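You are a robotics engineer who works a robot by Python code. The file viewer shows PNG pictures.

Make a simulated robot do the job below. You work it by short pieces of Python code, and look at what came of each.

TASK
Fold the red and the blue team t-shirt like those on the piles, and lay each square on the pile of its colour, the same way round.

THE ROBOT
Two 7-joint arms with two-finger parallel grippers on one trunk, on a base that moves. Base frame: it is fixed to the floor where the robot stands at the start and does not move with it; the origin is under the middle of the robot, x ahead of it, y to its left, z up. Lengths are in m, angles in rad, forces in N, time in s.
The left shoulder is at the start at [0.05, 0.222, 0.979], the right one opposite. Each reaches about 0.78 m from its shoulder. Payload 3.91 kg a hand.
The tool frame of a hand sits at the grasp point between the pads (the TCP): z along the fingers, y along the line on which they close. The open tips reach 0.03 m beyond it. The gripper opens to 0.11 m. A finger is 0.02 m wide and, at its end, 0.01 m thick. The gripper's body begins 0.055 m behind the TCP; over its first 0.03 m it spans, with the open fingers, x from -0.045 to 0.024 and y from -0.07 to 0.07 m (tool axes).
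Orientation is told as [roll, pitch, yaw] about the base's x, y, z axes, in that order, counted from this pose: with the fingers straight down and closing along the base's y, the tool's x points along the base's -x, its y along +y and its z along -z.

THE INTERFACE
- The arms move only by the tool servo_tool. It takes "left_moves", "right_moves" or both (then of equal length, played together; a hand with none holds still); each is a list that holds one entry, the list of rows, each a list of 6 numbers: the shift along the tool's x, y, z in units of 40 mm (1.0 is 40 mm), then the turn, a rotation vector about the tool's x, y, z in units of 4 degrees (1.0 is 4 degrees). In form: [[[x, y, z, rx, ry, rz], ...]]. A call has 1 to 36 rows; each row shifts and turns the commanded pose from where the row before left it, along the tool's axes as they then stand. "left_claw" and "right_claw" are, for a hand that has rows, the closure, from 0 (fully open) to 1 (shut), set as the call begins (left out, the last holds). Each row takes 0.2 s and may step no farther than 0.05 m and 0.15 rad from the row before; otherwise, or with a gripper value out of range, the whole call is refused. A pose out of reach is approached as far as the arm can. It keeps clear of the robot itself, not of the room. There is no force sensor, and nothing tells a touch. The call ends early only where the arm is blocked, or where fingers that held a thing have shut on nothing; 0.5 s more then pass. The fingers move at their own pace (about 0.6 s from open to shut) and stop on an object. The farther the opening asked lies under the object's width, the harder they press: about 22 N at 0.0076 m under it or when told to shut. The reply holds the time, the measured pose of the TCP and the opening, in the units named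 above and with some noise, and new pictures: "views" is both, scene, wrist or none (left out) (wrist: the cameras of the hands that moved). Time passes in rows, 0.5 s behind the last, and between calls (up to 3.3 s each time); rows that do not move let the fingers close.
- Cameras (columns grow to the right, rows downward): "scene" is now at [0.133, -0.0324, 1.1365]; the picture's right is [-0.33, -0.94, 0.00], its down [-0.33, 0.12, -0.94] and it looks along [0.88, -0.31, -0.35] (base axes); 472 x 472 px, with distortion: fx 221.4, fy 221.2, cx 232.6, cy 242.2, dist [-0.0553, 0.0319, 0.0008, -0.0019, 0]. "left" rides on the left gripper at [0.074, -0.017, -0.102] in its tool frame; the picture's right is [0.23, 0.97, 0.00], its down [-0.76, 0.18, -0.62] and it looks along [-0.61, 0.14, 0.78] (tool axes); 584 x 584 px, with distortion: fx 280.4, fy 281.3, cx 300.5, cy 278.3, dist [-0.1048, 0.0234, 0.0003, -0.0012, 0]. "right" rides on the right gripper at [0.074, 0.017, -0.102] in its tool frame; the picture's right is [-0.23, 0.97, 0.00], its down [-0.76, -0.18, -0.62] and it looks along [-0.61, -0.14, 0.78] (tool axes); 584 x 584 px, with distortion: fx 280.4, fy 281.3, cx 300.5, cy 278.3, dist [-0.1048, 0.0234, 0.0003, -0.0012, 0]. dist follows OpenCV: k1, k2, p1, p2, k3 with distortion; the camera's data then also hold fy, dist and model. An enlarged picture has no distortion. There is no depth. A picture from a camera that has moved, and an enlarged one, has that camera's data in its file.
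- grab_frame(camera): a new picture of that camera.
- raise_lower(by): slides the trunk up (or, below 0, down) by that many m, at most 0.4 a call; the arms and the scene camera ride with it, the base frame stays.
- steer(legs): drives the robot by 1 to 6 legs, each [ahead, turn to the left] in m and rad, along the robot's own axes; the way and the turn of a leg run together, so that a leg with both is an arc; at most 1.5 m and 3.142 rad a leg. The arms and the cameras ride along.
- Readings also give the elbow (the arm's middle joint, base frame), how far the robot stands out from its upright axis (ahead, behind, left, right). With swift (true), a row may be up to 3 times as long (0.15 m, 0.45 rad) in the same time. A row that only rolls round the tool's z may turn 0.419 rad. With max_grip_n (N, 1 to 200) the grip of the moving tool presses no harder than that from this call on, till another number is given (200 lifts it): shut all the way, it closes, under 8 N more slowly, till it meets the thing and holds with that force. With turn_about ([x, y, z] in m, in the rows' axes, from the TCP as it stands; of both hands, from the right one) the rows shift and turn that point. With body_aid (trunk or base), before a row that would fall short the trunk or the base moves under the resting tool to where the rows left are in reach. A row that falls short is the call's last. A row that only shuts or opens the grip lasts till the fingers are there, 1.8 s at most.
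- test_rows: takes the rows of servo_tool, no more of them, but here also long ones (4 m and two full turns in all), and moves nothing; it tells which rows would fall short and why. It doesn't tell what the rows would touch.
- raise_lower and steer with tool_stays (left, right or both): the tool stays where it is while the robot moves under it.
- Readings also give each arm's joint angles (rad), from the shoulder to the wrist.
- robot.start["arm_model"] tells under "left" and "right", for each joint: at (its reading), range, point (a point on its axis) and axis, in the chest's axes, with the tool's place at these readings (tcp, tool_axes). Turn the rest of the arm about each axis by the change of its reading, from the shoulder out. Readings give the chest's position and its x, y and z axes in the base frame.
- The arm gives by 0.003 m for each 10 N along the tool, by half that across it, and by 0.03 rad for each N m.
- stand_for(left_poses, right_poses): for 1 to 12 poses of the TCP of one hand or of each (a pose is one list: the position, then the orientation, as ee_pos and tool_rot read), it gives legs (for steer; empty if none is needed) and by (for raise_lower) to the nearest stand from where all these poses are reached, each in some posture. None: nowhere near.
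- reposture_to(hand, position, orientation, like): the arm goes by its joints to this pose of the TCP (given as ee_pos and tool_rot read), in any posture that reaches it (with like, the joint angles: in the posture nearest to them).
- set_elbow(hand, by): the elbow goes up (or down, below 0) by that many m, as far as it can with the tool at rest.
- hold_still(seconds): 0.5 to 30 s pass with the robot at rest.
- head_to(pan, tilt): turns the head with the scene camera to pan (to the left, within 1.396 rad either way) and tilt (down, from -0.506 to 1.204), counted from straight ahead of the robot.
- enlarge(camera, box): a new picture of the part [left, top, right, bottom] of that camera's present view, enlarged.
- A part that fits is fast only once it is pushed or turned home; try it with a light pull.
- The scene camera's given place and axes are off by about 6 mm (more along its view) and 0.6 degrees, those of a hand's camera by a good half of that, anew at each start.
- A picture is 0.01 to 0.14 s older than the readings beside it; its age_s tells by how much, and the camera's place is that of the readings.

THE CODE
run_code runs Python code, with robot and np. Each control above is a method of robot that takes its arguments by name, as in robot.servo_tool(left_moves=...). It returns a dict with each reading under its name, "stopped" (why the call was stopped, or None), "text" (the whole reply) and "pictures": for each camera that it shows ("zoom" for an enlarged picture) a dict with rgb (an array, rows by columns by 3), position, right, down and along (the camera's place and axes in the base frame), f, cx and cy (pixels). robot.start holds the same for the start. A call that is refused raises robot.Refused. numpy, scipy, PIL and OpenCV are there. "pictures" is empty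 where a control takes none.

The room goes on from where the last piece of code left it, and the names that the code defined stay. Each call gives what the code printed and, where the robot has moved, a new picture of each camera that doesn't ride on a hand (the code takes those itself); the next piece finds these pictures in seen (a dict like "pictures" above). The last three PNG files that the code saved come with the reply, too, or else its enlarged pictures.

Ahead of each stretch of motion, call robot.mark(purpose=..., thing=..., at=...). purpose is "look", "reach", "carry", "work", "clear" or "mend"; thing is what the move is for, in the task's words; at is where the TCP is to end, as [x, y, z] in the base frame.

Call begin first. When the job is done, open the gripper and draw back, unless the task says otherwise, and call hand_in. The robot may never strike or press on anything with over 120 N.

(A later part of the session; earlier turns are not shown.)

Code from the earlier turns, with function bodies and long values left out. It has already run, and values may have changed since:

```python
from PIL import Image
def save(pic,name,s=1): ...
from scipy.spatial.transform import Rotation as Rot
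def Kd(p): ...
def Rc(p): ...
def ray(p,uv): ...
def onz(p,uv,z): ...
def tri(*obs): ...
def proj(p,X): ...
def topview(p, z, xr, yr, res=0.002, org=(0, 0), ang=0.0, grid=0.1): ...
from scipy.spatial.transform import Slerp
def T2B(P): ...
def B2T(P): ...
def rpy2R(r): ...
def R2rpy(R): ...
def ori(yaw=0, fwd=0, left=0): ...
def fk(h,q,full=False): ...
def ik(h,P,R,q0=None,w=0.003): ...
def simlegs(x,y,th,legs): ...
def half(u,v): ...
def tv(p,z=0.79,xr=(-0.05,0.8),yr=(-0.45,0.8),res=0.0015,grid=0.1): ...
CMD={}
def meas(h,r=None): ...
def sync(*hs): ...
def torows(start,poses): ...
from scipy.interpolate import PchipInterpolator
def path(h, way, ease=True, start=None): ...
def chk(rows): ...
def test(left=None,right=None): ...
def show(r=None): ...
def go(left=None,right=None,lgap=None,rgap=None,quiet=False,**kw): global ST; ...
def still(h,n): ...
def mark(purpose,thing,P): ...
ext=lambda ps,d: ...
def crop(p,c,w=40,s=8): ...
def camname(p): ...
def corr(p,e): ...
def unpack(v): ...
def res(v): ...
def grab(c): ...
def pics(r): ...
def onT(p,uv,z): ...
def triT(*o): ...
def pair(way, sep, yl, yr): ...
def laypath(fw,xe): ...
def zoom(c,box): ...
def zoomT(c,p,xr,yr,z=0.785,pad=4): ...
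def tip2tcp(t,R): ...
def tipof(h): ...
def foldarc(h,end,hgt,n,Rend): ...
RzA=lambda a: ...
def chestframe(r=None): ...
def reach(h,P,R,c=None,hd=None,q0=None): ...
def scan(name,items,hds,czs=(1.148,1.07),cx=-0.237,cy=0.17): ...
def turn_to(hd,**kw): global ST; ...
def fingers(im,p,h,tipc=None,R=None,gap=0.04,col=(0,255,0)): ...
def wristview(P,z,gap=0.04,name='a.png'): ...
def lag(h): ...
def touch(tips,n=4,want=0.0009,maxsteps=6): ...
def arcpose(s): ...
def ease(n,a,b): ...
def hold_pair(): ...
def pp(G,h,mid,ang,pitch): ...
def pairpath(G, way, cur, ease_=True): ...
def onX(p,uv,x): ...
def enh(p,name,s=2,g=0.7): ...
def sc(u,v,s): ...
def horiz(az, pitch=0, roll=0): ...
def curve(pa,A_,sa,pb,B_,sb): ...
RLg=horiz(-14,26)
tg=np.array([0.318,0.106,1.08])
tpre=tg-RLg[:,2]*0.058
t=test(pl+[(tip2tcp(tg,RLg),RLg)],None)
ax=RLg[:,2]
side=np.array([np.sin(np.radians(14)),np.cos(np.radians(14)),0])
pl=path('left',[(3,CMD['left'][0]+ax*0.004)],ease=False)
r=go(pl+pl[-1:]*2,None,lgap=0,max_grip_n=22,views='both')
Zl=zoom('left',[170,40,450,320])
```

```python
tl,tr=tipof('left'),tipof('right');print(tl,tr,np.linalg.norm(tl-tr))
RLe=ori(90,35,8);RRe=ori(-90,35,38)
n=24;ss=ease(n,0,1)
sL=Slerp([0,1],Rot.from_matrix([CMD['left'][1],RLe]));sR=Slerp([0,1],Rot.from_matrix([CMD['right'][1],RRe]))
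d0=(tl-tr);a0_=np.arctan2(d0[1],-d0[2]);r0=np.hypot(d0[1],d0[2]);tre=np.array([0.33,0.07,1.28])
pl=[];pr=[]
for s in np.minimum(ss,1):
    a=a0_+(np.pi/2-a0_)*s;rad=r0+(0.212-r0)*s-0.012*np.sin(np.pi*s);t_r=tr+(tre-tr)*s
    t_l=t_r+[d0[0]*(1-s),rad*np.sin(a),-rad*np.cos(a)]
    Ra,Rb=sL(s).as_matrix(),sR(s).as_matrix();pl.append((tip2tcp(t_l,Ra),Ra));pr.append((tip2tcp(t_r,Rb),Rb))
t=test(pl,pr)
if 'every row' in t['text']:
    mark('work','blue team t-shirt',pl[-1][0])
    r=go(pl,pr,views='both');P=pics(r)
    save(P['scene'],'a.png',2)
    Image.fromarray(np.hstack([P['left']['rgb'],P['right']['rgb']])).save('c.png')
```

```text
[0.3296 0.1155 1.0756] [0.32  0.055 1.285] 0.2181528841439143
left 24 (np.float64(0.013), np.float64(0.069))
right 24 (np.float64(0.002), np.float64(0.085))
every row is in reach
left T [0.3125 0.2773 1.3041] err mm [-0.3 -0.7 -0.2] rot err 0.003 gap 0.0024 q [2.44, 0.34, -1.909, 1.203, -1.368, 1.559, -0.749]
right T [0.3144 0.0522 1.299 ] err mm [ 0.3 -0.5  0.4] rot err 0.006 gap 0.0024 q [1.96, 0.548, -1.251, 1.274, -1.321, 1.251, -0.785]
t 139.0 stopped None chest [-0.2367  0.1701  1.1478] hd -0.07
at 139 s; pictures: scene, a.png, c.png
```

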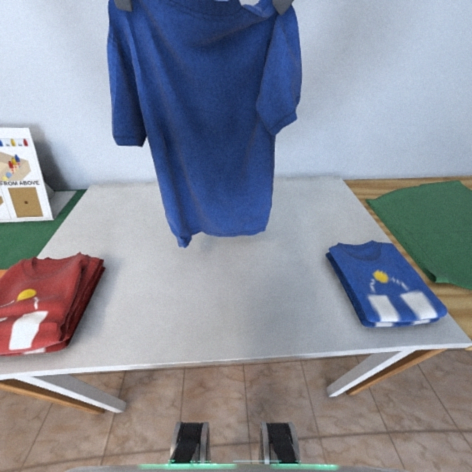

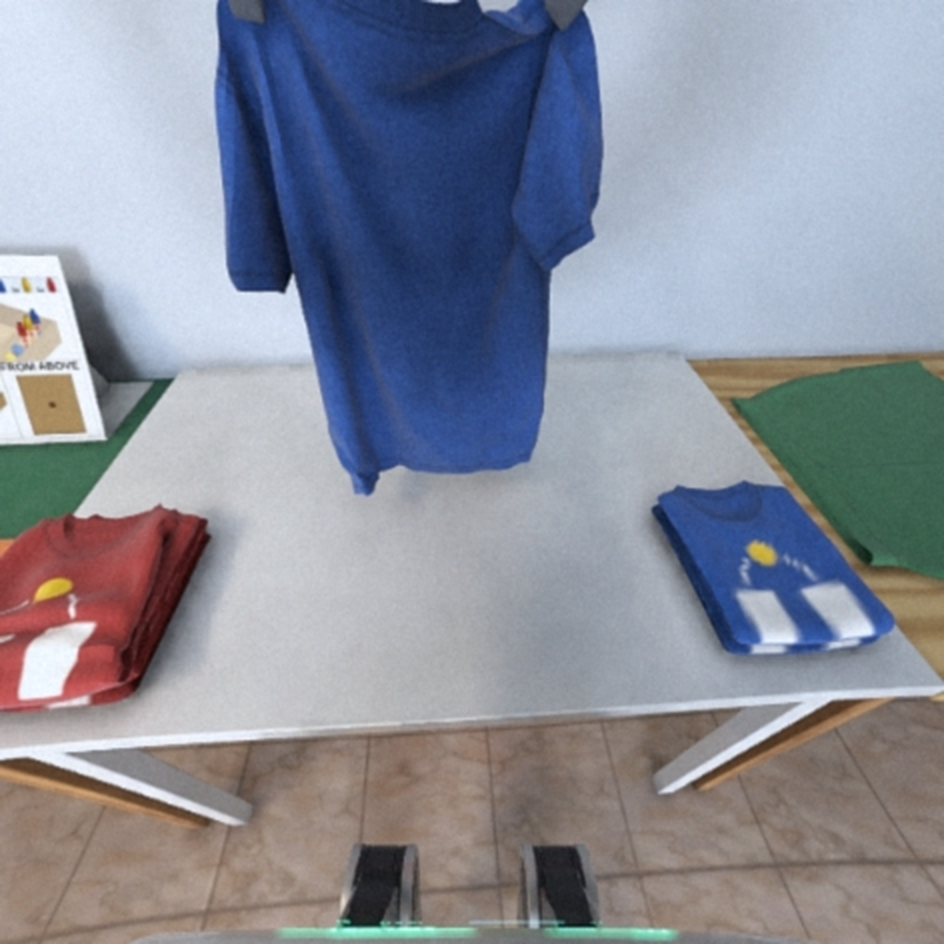

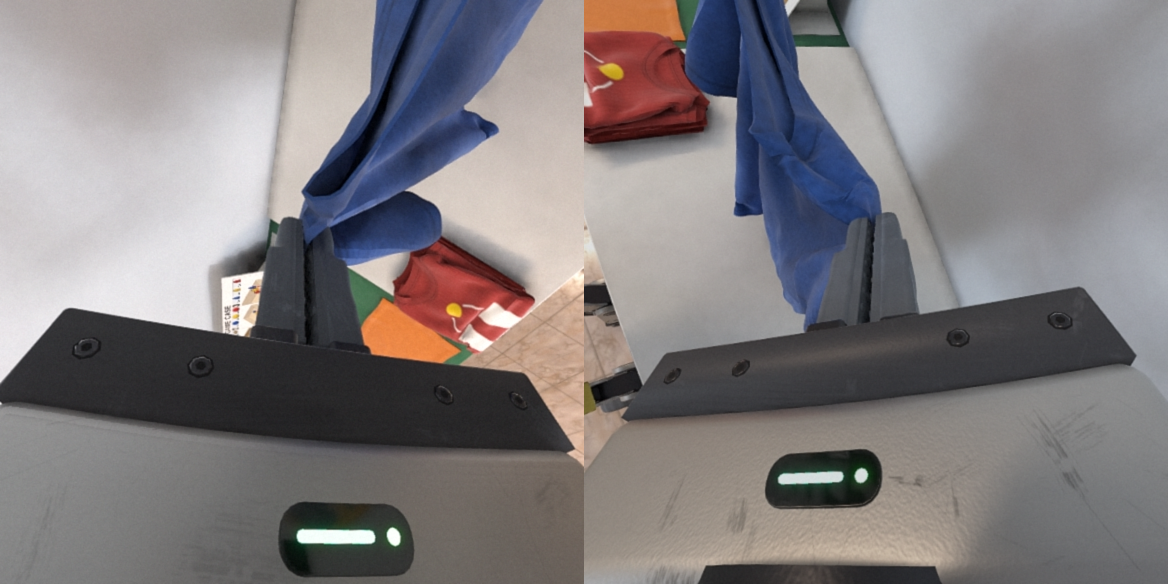

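```python
def twopath(way,fl,fr,ease_=True,cur=None):
    # way: (rows, params); fl/fr map params -> (tip, R)
    ts=np.r_[0,np.cumsum([w[0] for w in way])].astype(float);n=int(ts[-1])
    V=np.array([cur]+[w[1] for w in way],float);f=PchipInterpolator(ts,V)
    t=np.minimum(ease(n,0,ts[-1]) if ease_ else np.arange(1,n+1),ts[-1])
    return [[(tip2tcp(*g(f(x))),g(f(x))[1]) for x in t] for g in (fl,fr)]
# params: X, z, Yright, sep, fwd lean, right side lean, left side lean
fl=lambda p:([p[0],p[2]+p[3],p[1]],ori(90,p[4],p[6]));fr=lambda p:([p[0],p[2],p[1]],ori(-90,p[4],p[5]))
cur=[0.33,1.28,0.07,0.212,35,38,8]
way=[(9,[0.485,1.268,0.075,0.224,60,25,0]),(3,[0.455,1.218,0.075,0.224,56,25,0]),(3,[0.38,1.15,0.075,0.224,48,25,0]),(4,[0.26,1.04,0.075,0.224,36,25,0]),(4,[0.14,0.915,0.075,0.224,26,25,0]),(3,[0.075,0.83,0.075,0.224,20,25,0]),(2,[0.058,0.802,0.075,0.224,20,25,0])]
pl,pr=twopath(way,fl,fr,cur=cur)
t=test(pl,pr)
```

```text
left 28 (np.float64(0.045), np.float64(0.095))
right 28 (np.float64(0.045), np.float64(0.098))
every row is in reach
at 141 s; pictures: scene
```

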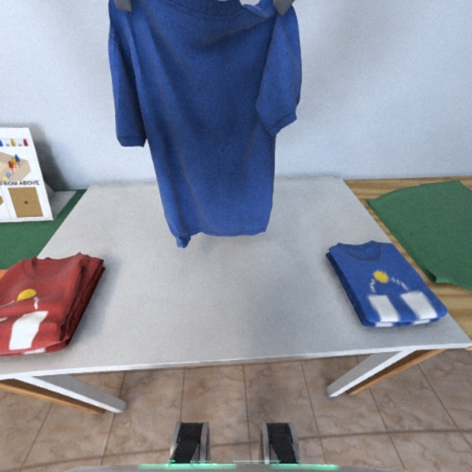

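```python
c0_=np.array(cur,float);c1_=np.array(way[0][1],float)
ks=[(1-np.cos(np.pi*i/11))/2 for i in range(1,12)]
pl=[(tip2tcp(*fl(c0_+(c1_-c0_)*k)),fl(c0_+(c1_-c0_)*k)[1]) for k in ks];pr=[(tip2tcp(*fr(c0_+(c1_-c0_)*k)),fr(c0_+(c1_-c0_)*k)[1]) for k in ks]
a,b=twopath(way[1:],fl,fr,cur=way[0][1]);pl+=a;pr+=b
t=test(pl,pr)
if 'every row' in t['text']:
    mark('work','blue team t-shirt',pl[-1][0])
    r=go(pl,pr,views='both');P=pics(r)
    Z=zoom('scene',[110,160,340,390]);enh(Z,'a.png',2)
    Image.fromarray(tv(Z,0.785,(-0.02,0.58),(-0.14,0.5),0.0007,0.05)).save('b.png')
    Image.fromarray(np.hstack([P['left']['rgb'],P['right']['rgb']])).save('c.png')
```

```text
left 30 (np.float64(0.046), np.float64(0.065))
right 30 (np.float64(0.046), np.float64(0.068))
every row is in reach
left T [0.0472 0.2988 0.8301] err mm [-0.5 -0.2 -0.1] rot err 0.007 gap 0.0024 q [1.539, 0.654, -2.26, 2.489, -2.503, 1.365, 0.559]
right T [0.0482 0.0624 0.8278] err mm [ 0.1 -0.2  0.4] rot err 0.003 gap 0.0024 q [1.185, 0.923, -1.918, 2.405, -2.642, 0.915, 0.154]
t 147.4 stopped None chest [-0.2368  0.1702  1.1475] hd -0.07
at 147 s; pictures: scene, a.png, b.png, c.png
```

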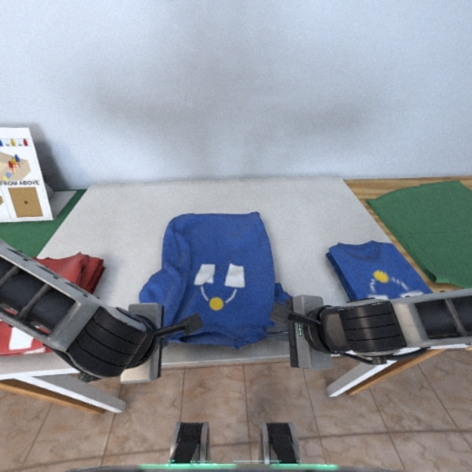

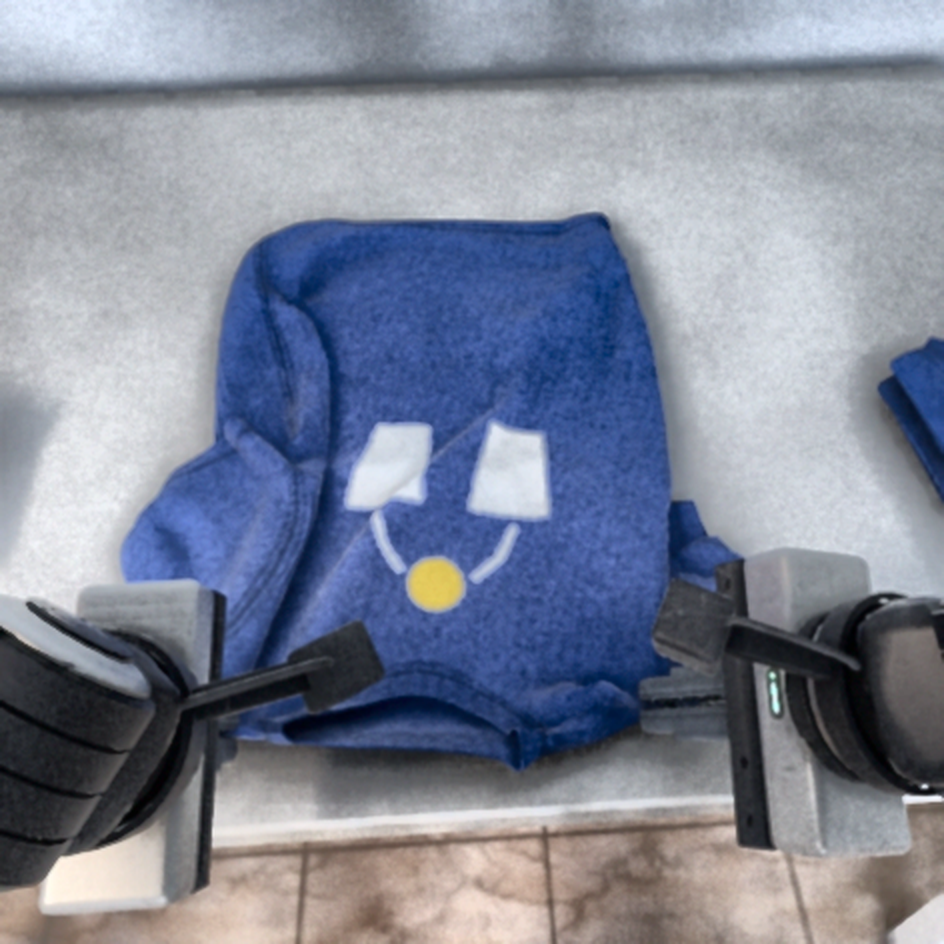

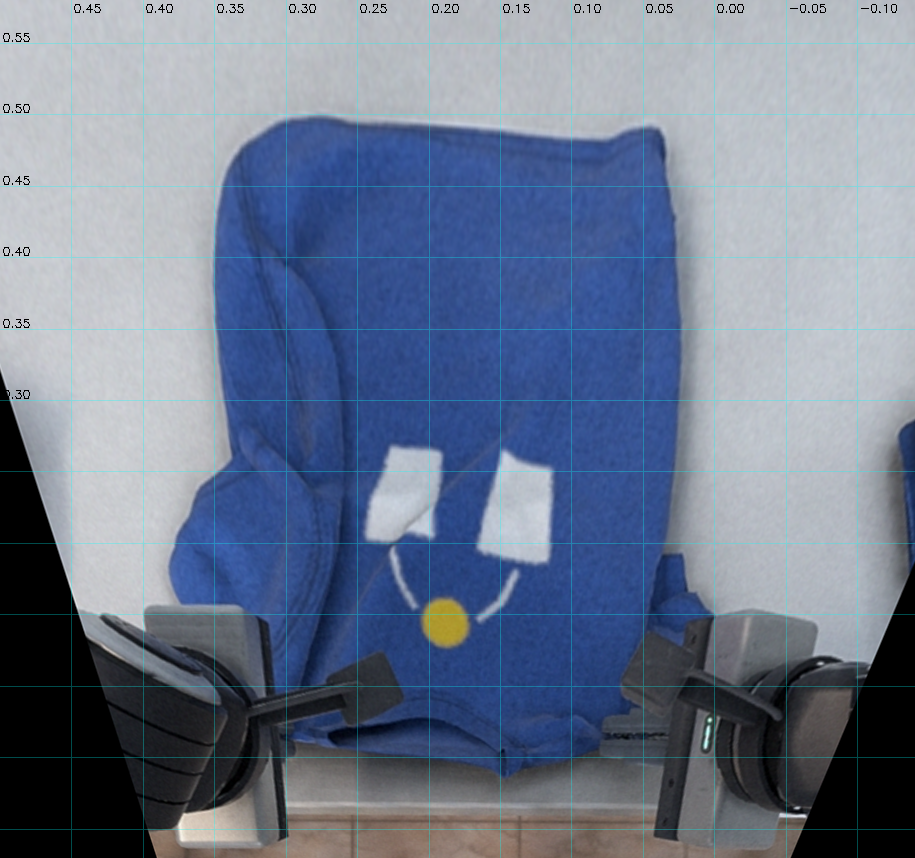

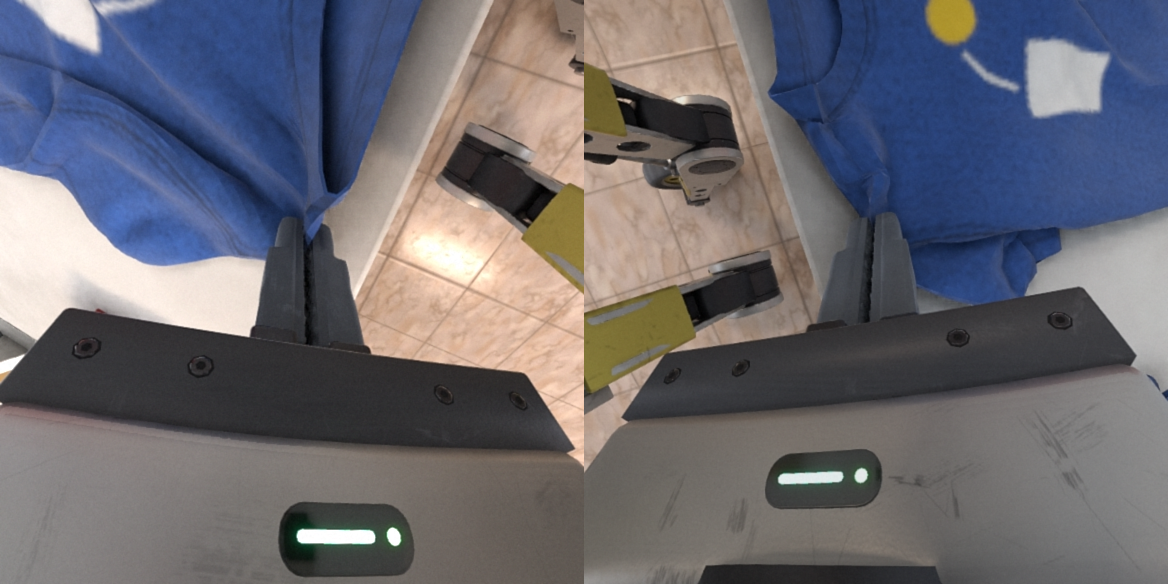

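```python
show()
Zh=zoom('scene',[205,185,295,275]);enh(Zh,'a.png',2)
Zs=zoom('right',[150,0,480,330]);enh(Zs,'b.png',1.6)
Zh2=zoom('scene',[145,190,235,280]);enh(Zh2,'c.png',2)
```

```text
left T [0.0472 0.2988 0.8301] err mm [-0.5 -0.2 -0.1] rot err 0.007 gap 0.0024 q [1.539, 0.654, -2.26, 2.489, -2.503, 1.365, 0.559]
right T [0.0482 0.0624 0.8278] err mm [ 0.1 -0.2  0.4] rot err 0.003 gap 0.0024 q [1.185, 0.923, -1.918, 2.405, -2.642, 0.915, 0.154]
t 147.4 stopped None chest [-0.2368  0.1702  1.1475] hd -0.07
at 147 s; pictures: a.png, b.png, c.png
```

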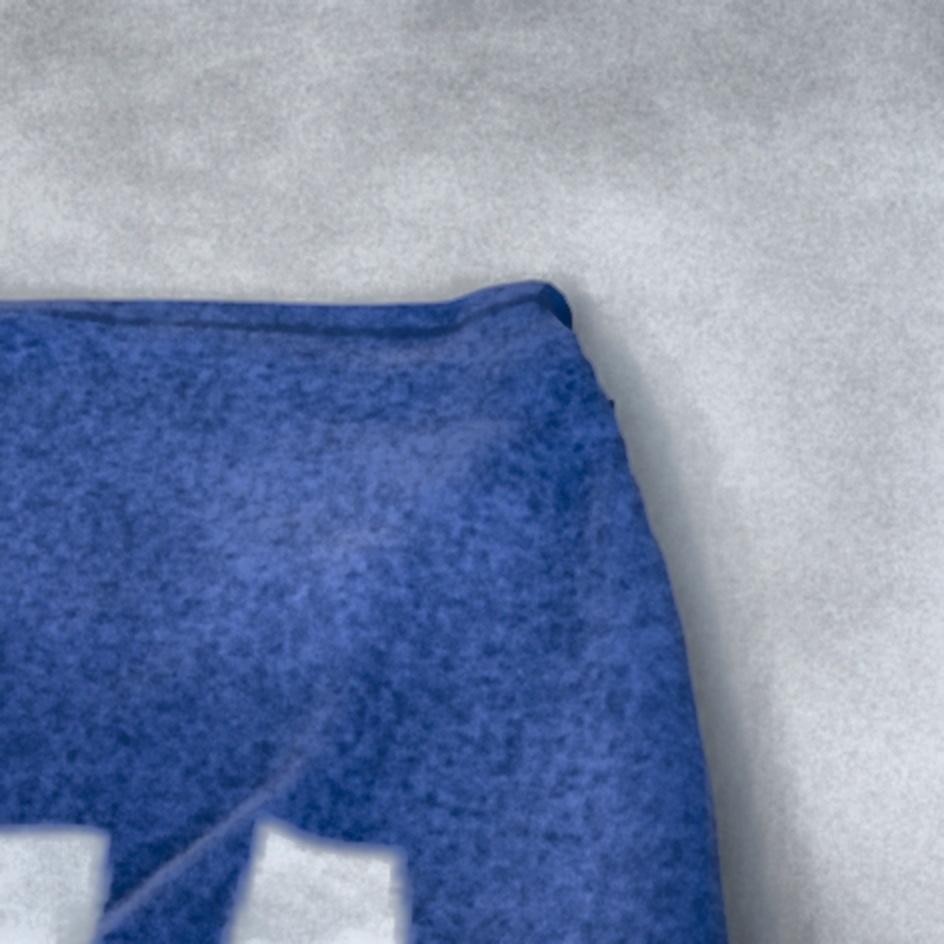

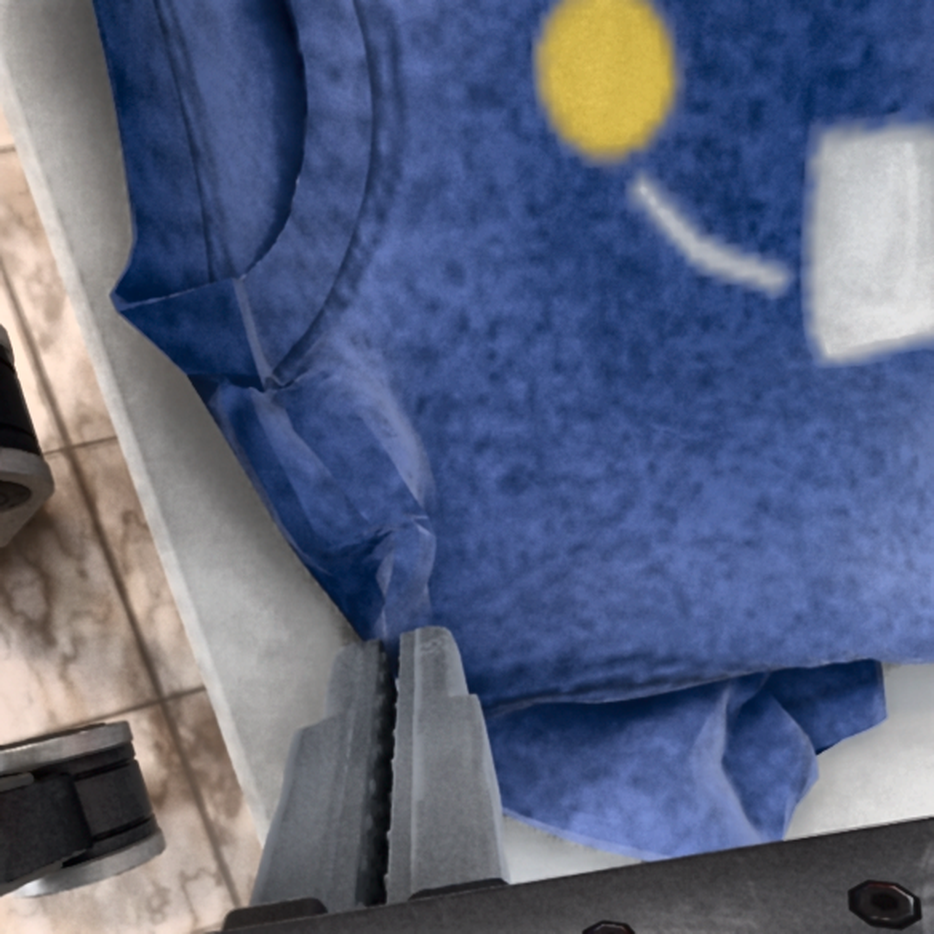

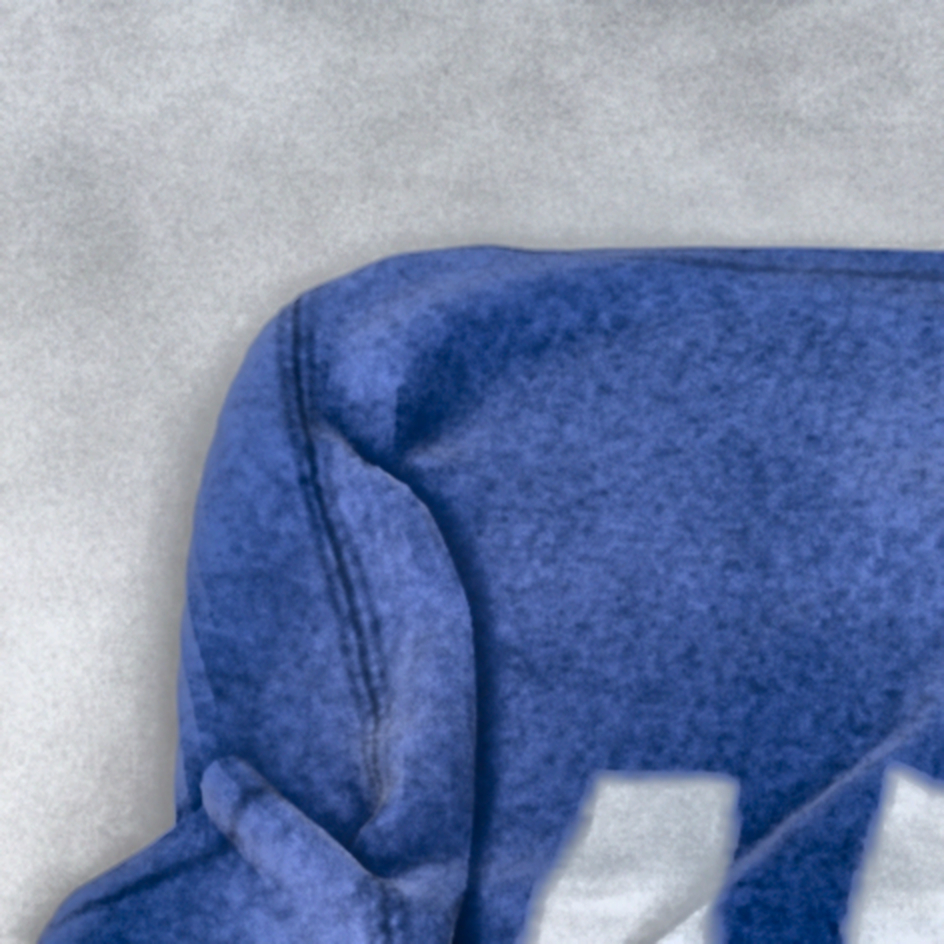

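```python
tr=tipof('right');Rr0=CMD['right'][1];Rr1=ori(-90,12,15);RH=ori(-180,35,10)
th=np.array([0.405,0.012,0.845])
pr=path('right',[(2,tip2tcp(tr+[-0.006,0,0.0],Rr0),Rr0),(2,tip2tcp(tr+[-0.03,0,0.008],Rr1),Rr1),(2,tip2tcp(tr+[-0.02,0,0.07],Rr1),Rr1)],ease=False)
pr2=path('right',[(8,[0.20,0.03,0.93],Slerp([0,1],Rot.from_matrix([Rr1,RH]))(0.55).as_matrix()),(7,tip2tcp(th,RH),RH)],start=pr[-1])
t=test(None,pr+pr2)
if 'every row' in t['text']:
    mark('clear','blue team t-shirt',pr[-1][0])
    r=go(None,pr,rgap=0.04,quiet=True)
    mark('reach','blue team t-shirt',[0.41,0.03,0.812])
    r=go(None,pr2,views='both');P=pics(r)
    enh(P['right'],'a.png',1.7)
    Z=zoom('scene',[110,160,340,390]);enh(Z,'b.png',2)
```

```text
right 21 (np.float64(0.04), np.float64(0.114))
every row is in reach
left T [0.0477 0.299  0.8302] err mm [-0.1  0.   0. ] rot err 0.006 gap 0.0024 q [1.538, 0.654, -2.262, 2.485, -2.505, 1.361, 0.557]
right T [0.3878 0.0064 0.8681] err mm [-0.1 -0.7 -1. ] rot err 0.006 gap 0.0406 q [1.274, 0.482, -1.504, 1.243, -2.121, 0.855, 0.846]
t 152.5 stopped None chest [-0.2367  0.1702  1.1485] hd -0.07
at 153 s; pictures: scene, a.png, b.png
```

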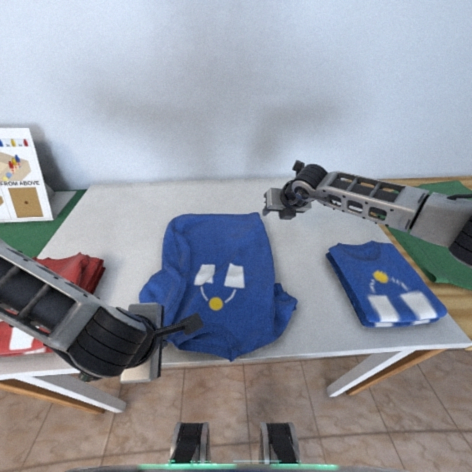

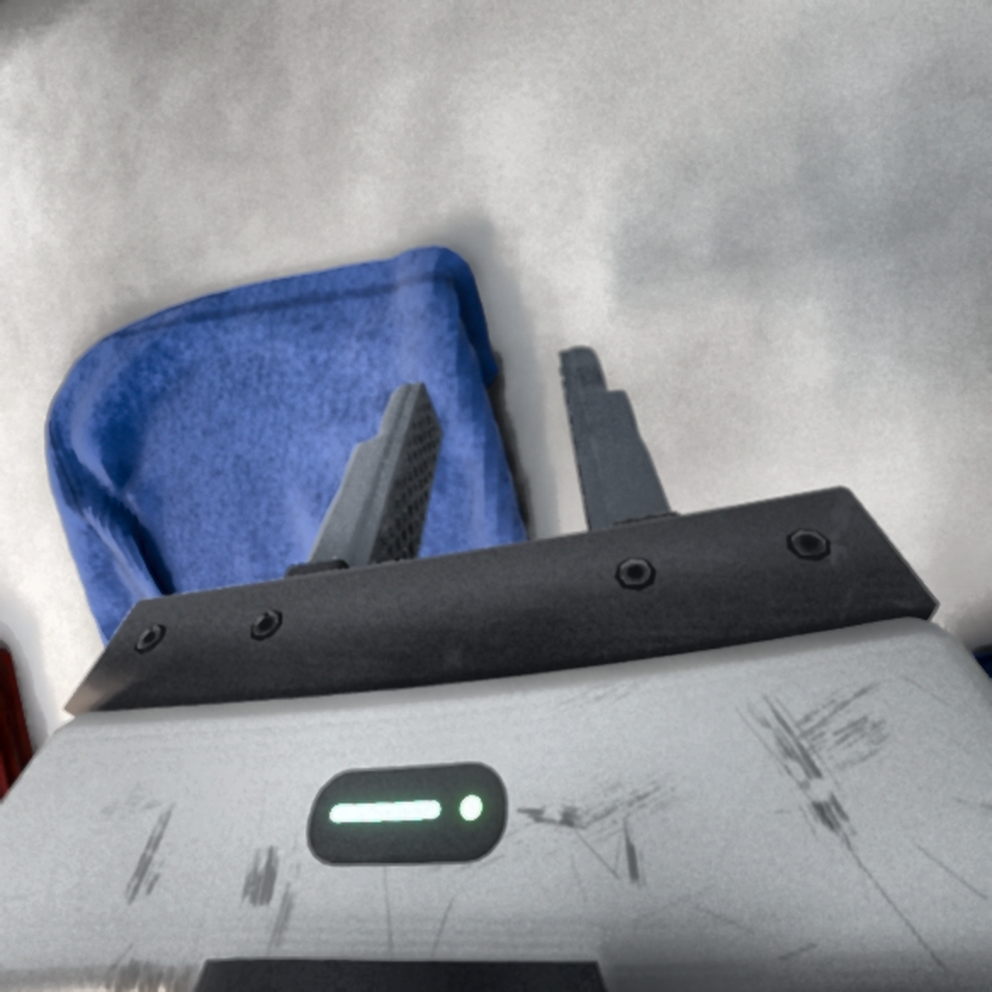

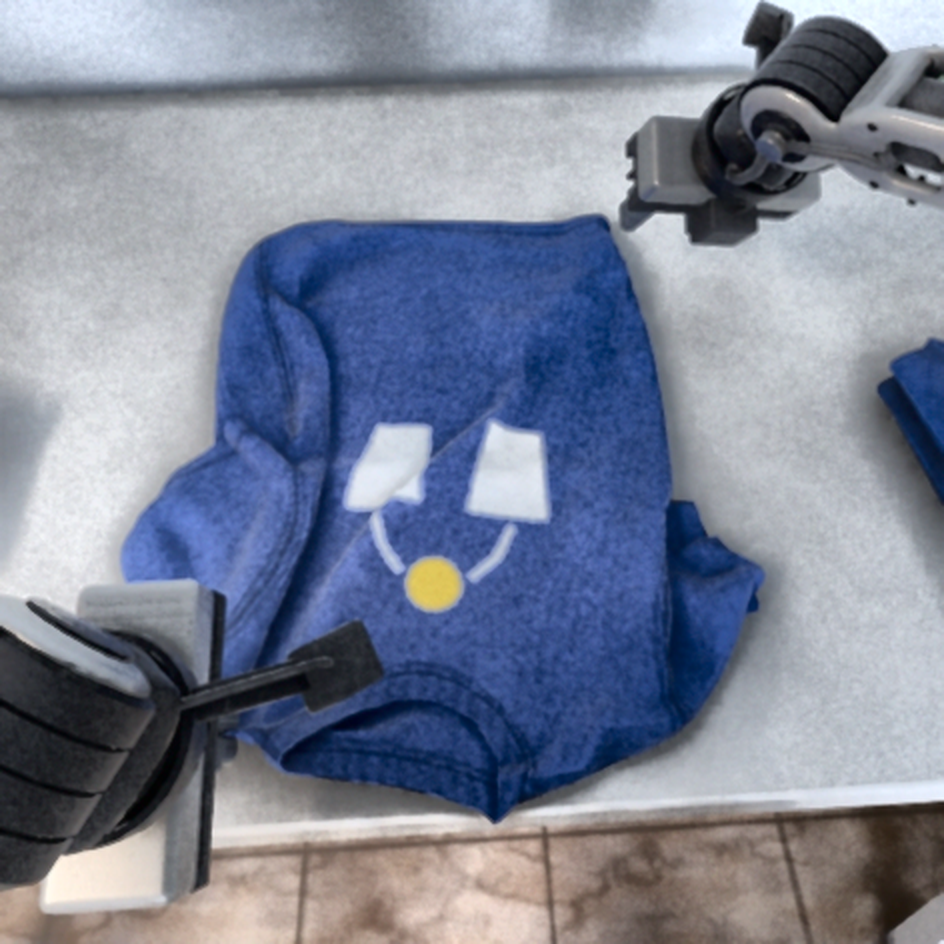

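```python
Zr=zoom('right',[190,120,350,280]);enh(Zr,'a.png',1.7)
Zh=zoom('scene',[225,195,295,265]);enh(Zh,'b.png',2)
Image.fromarray(tv(Z,0.79,(-0.02,0.54),(-0.1,0.46),0.0007,0.05)).save('c.png')
```

```text
at 153 s; pictures: a.png, b.png, c.png
```

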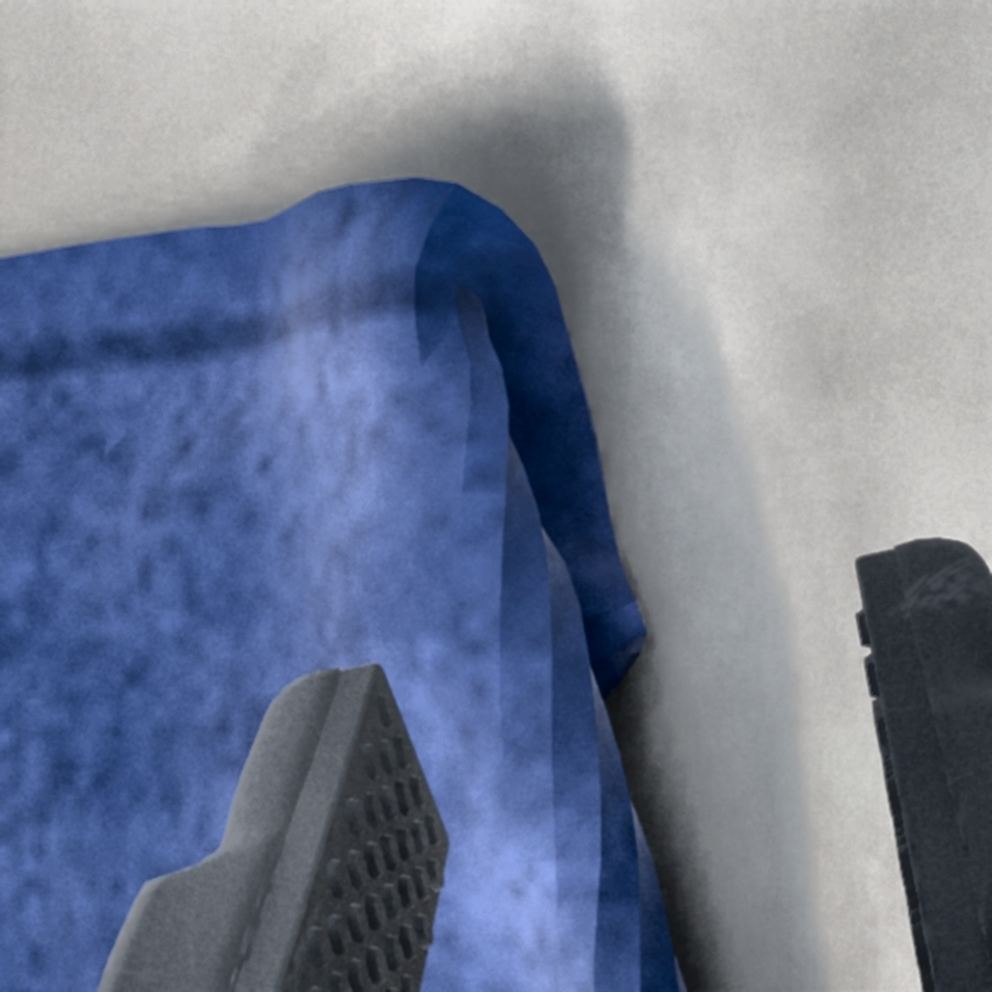

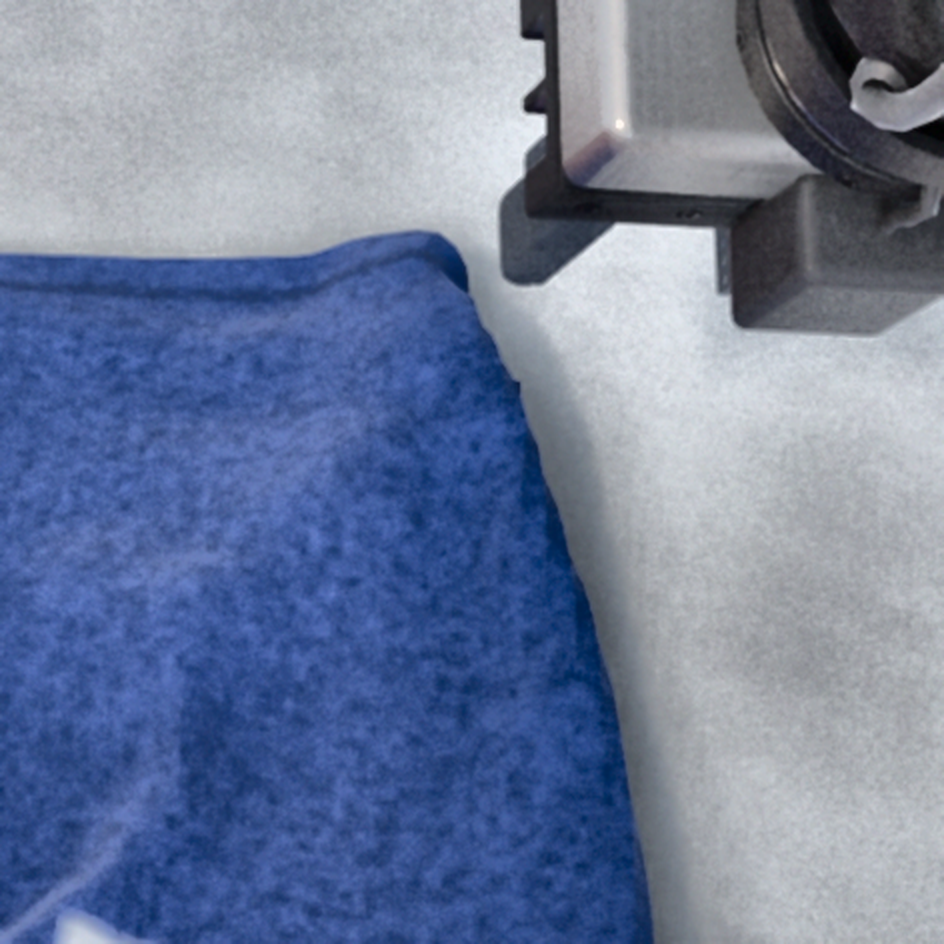

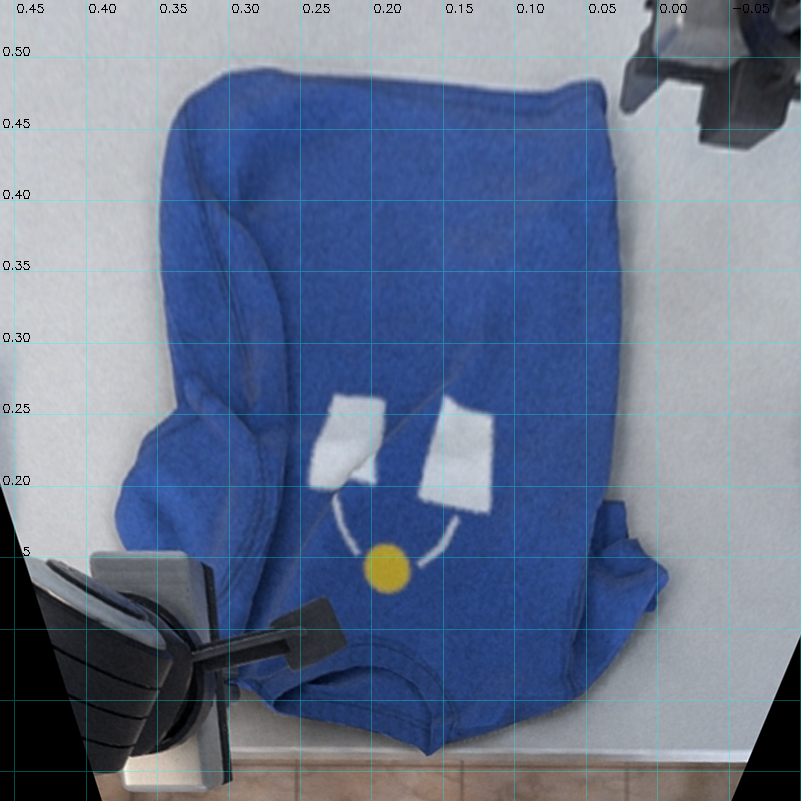

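```python
print('tip',triT((Zh,half(520,381)),(Zr,sc(645,635,1.7))))
print('top',triT((Zh,half(432,232)),(Zr,sc(440,181,1.7))))
print('stitch',triT((Zh,half(422,254)),(Zr,sc(430,297,1.7))),triT((Zh,half(290,295)),(Zr,sc(240,335,1.7))))
print('wall',curve(Zh,[(466,270),(480,320)],2,Zr,[(500,215),(555,290),(590,410),(620,560)],1.7))
for z in (0.785,0.795,0.805):print(z,[onT(Zr,sc(*uv,1.7),z)[:2].round(3).tolist() for uv in [(645,635),(608,698),(640,830),(682,990)]],[onT(Zh,half(*uv),z)[:2].round(3).tolist() for uv in [(545,470),(590,600),(630,770)]])
print(B2T(Zr['position']))
```

```text
tip (array([0.4188, 0.0276, 0.7923]), [0.0018, 0.0018])
top (array([0.4754, 0.0428, 0.7957]), [0.0002, 0.0002])
stitch (array([0.4624, 0.0464, 0.798 ]), [0.0015, 0.0015]) (array([0.4687, 0.0797, 0.7828]), [0.0, 0.0])
wall [[0.4668 0.0349 0.7899 0.    ]
 [0.4546 0.0327 0.7834 0.    ]]
0.785 [[0.419, 0.028], [0.412, 0.034], [0.395, 0.032], [0.374, 0.03]] [[0.396, 0.026], [0.352, 0.023], [0.299, 0.024]]
0.795 [[0.417, 0.025], [0.411, 0.031], [0.394, 0.029], [0.374, 0.027]] [[0.385, 0.029], [0.342, 0.026], [0.291, 0.027]]
0.805 [[0.416, 0.022], [0.41, 0.027], [0.394, 0.026], [0.375, 0.024]] [[0.375, 0.032], [0.332, 0.029], [0.282, 0.03]]
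[ 0.3885 -0.0347  0.9886]
at 153 s; pictures: none, as the robot has not moved
```

```python
RH=ori(-180,35,-1)
mark('work','blue team t-shirt',tip2tcp([0.436,-0.045,0.787],RH))
pr=path('right',[(4,tip2tcp([0.436,-0.012,0.7935],RH),RH),(3,tip2tcp([0.436,0.011,0.7925],RH))])
pr+=[(tip2tcp([0.436,0.011,0.7868],RH),RH)]
t=test(None,pr)
if 'every row' in t['text']:
    r=go(None,pr,views='wrist');P=pics(r)
    Zr=zoom('right',[170,130,370,330]);enh(Zr,'a.png',1.6)
```

```text
right 8 (np.float64(0.025), np.float64(0.055))
every row is in reach
left T [0.0476 0.2991 0.8302] err mm [-0.1  0.1  0. ] rot err 0.006 gap 0.0024 q [1.538, 0.654, -2.262, 2.485, -2.505, 1.361, 0.557]
right T [0.4192 0.0114 0.8114] err mm [ 0.4 -0.1  0. ] rot err 0.004 gap 0.0406 q [1.229, 0.237, -1.578, 0.873, -2.25, 0.831, 0.841]
t 155.1 stopped None chest [-0.2368  0.1701  1.1485] hd -0.07
at 155 s; pictures: scene, a.png
```

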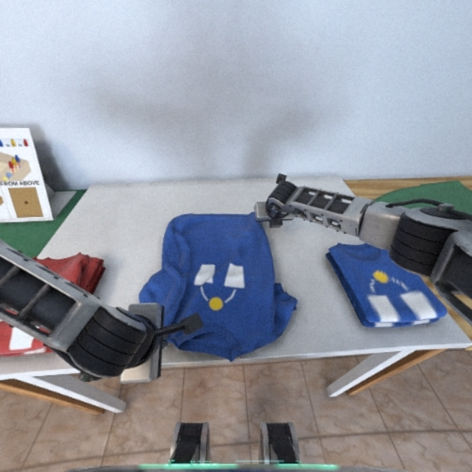

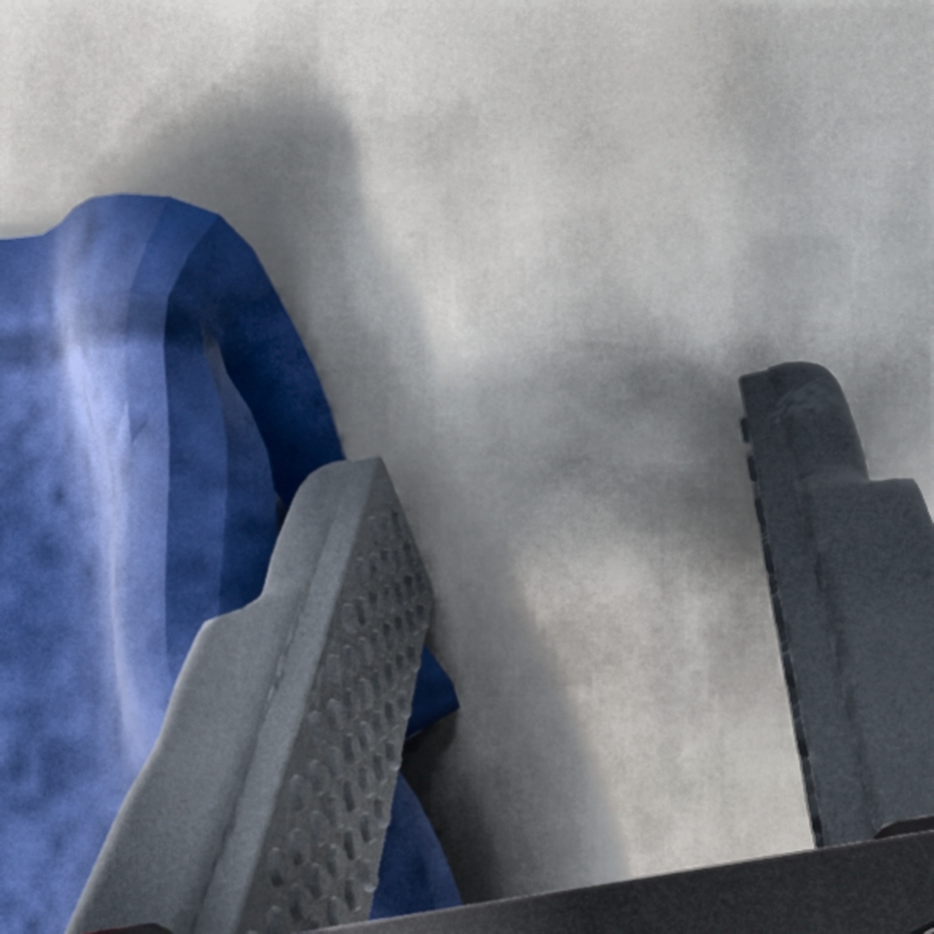

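```python
pr=[(tip2tcp([0.436,0.012,0.7850],RH),RH)]*2
pr+=path('right',[(6,tip2tcp([0.434,-0.045,0.7850],RH))],start=pr[-1])
r=go(None,pr,views='wrist');P=pics(r)
Zr=zoom('right',[120,110,370,360]);enh(Zr,'a.png',1.6)
```

```text
left T [0.0474 0.2992 0.8303] err mm [-0.4  0.2  0.1] rot err 0.006 gap 0.0024 q [1.538, 0.654, -2.262, 2.485, -2.505, 1.361, 0.557]
right T [ 0.4166 -0.0441  0.8109] err mm [-0.2  0.4  1.3] rot err 0.006 gap 0.0408 q [1.22, 0.368, -1.559, 0.929, -2.199, 0.789, 0.747]
t 157.3 stopped None chest [-0.2372  0.1703  1.1485] hd -0.07
at 157 s; pictures: scene, a.png
```

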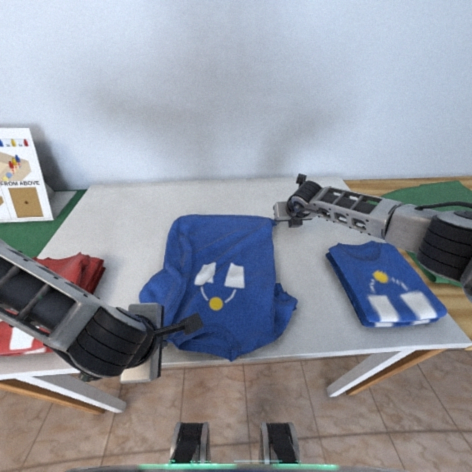

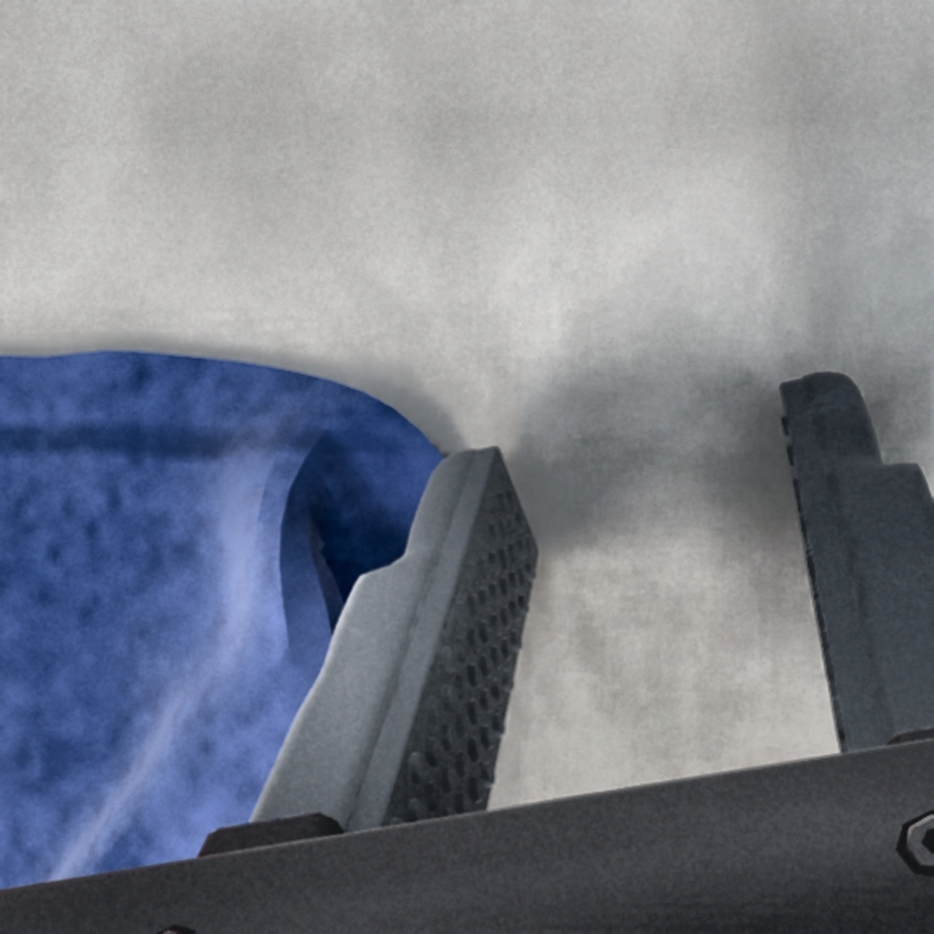

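```python
RH2=ori(-180,35,6)
mark('reach','blue team t-shirt',tip2tcp([0.43,-0.02,0.787],RH))
r=go(None,path('right',[(3,tip2tcp([0.418,-0.05,0.822],RH2),RH2)]),views='both');P=pics(r)
Zr=zoom('right',[120,110,370,360]);enh(Zr,'a.png',1.6)
Zh=zoom('scene',[225,190,315,280]);enh(Zh,'b.png',2)
```

```text
left T [0.0477 0.2992 0.8303] err mm [-0.   0.2  0.1] rot err 0.006 gap 0.0024 q [1.538, 0.656, -2.262, 2.485, -2.505, 1.361, 0.557]
right T [ 0.401  -0.0536  0.8461] err mm [ 0.1 -0.6 -0.3] rot err 0.005 gap 0.0406 q [1.243, 0.524, -1.499, 1.129, -2.091, 0.801, 0.698]
t 158.6 stopped None chest [-0.2368  0.1701  1.1485] hd -0.07
at 159 s; pictures: scene, a.png, b.png
```

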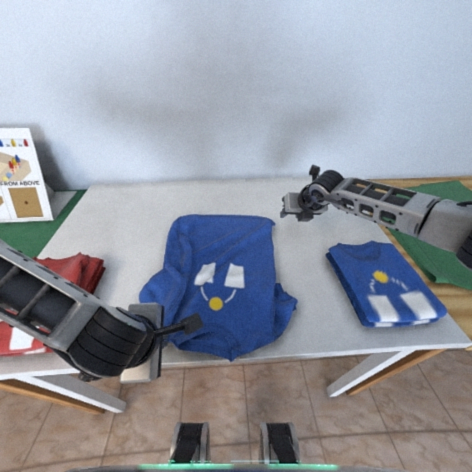

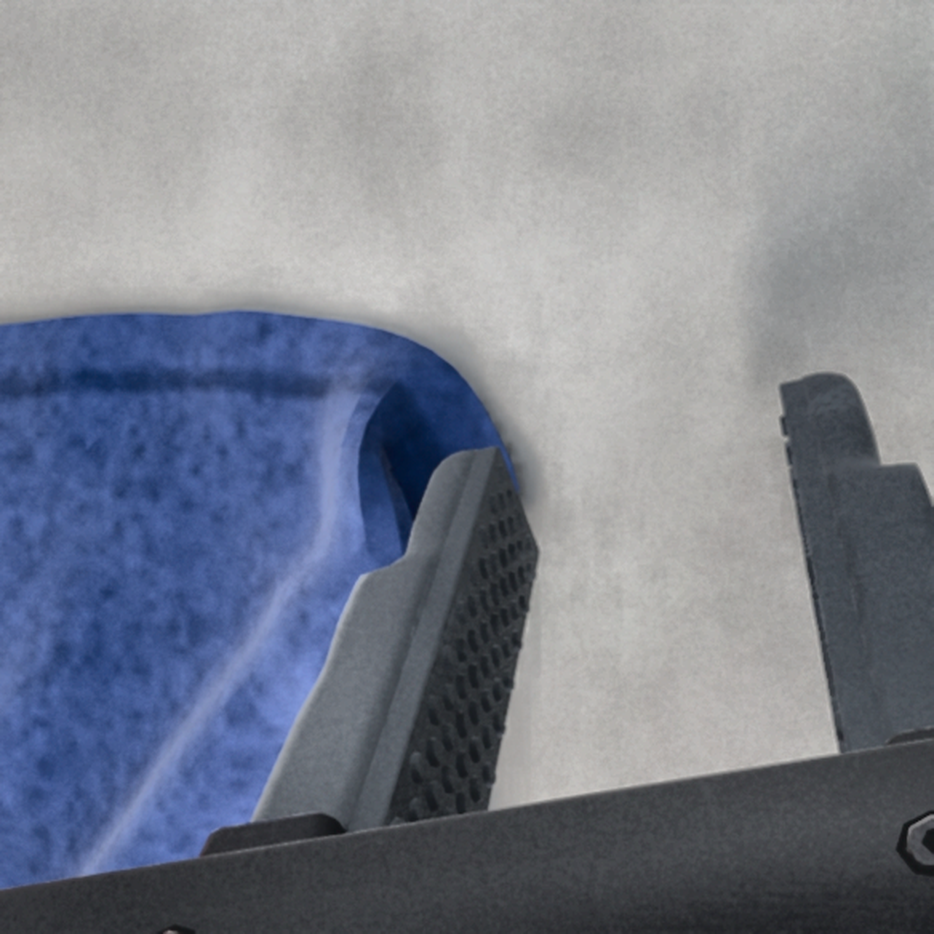

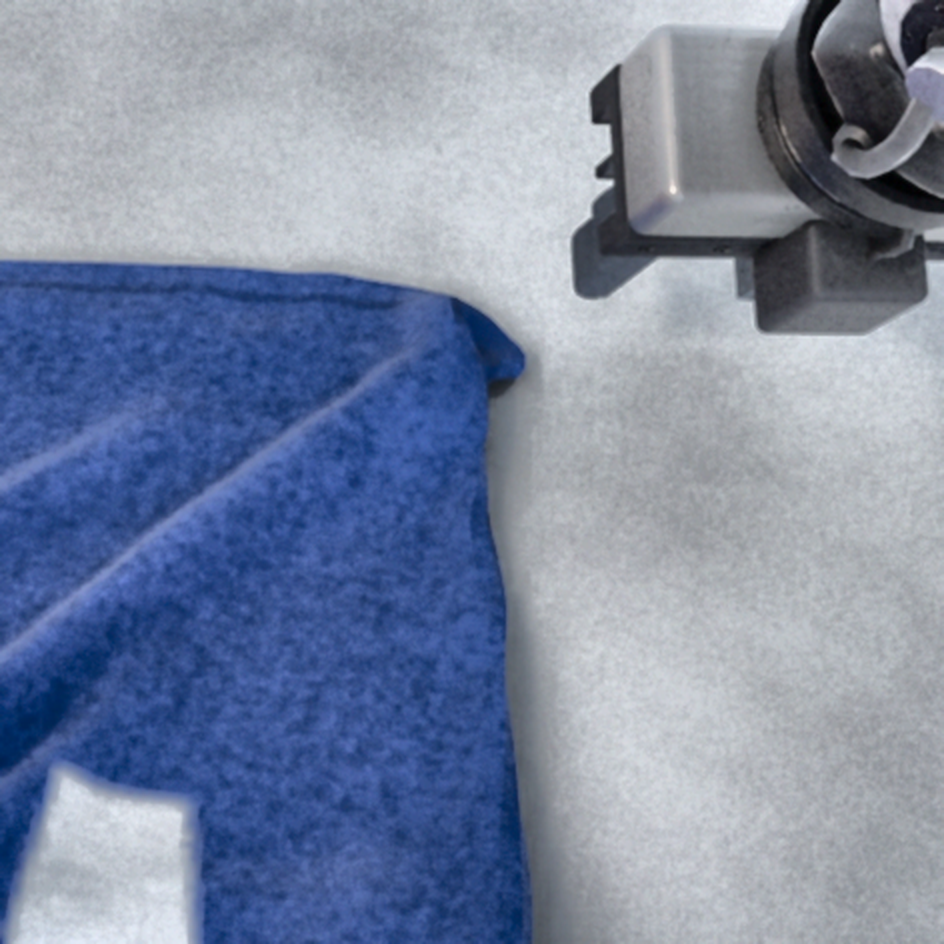

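```python
print('scene',[onT(Zh,half(*uv),0.785)[:2].round(4).tolist() for uv in [(525,360),(515,378),(488,382),(490,320),(455,298)]])
print('scene roll',[onT(Zh,half(*uv),0.793)[:2].round(4).tolist() for uv in [(455,310),(480,360),(487,420),(490,520)]])
print('wrist',[onT(Zr,sc(*uv,1.6),0.785)[:2].round(4).tolist() for uv in [(519,490),(500,430),(460,370),(400,335),(240,312)]])
print('wrist roll',[onT(Zr,sc(*uv,1.6),0.79)[:2].round(4).tolist() for uv in [(380,425),(395,480),(412,525)]])
Image.fromarray(np.hstack([tv(Zh,0.786,(0.38,0.5),(-0.06,0.06),0.00025,0.02),tv(Zr,0.786,(0.38,0.5),(-0.06,0.06),0.00025,0.02)])).save('a.png')
```

```text
scene [[0.4206, -0.011], [0.4124, -0.0062], [0.4111, 0.0027], [0.4408, -0.0036], [0.4526, 0.0057]]
scene roll [[0.4372, 0.0094], [0.4127, 0.0059], [0.3852, 0.0089], [0.3426, 0.0161]]
wrist [[0.4231, -0.0141], [0.4353, -0.0123], [0.4485, -0.006], [0.4578, 0.0055], [0.47, 0.0406]]
wrist roll [[0.4401, 0.0106], [0.429, 0.0094], [0.4196, 0.0075]]
at 159 s; pictures: a.png
```

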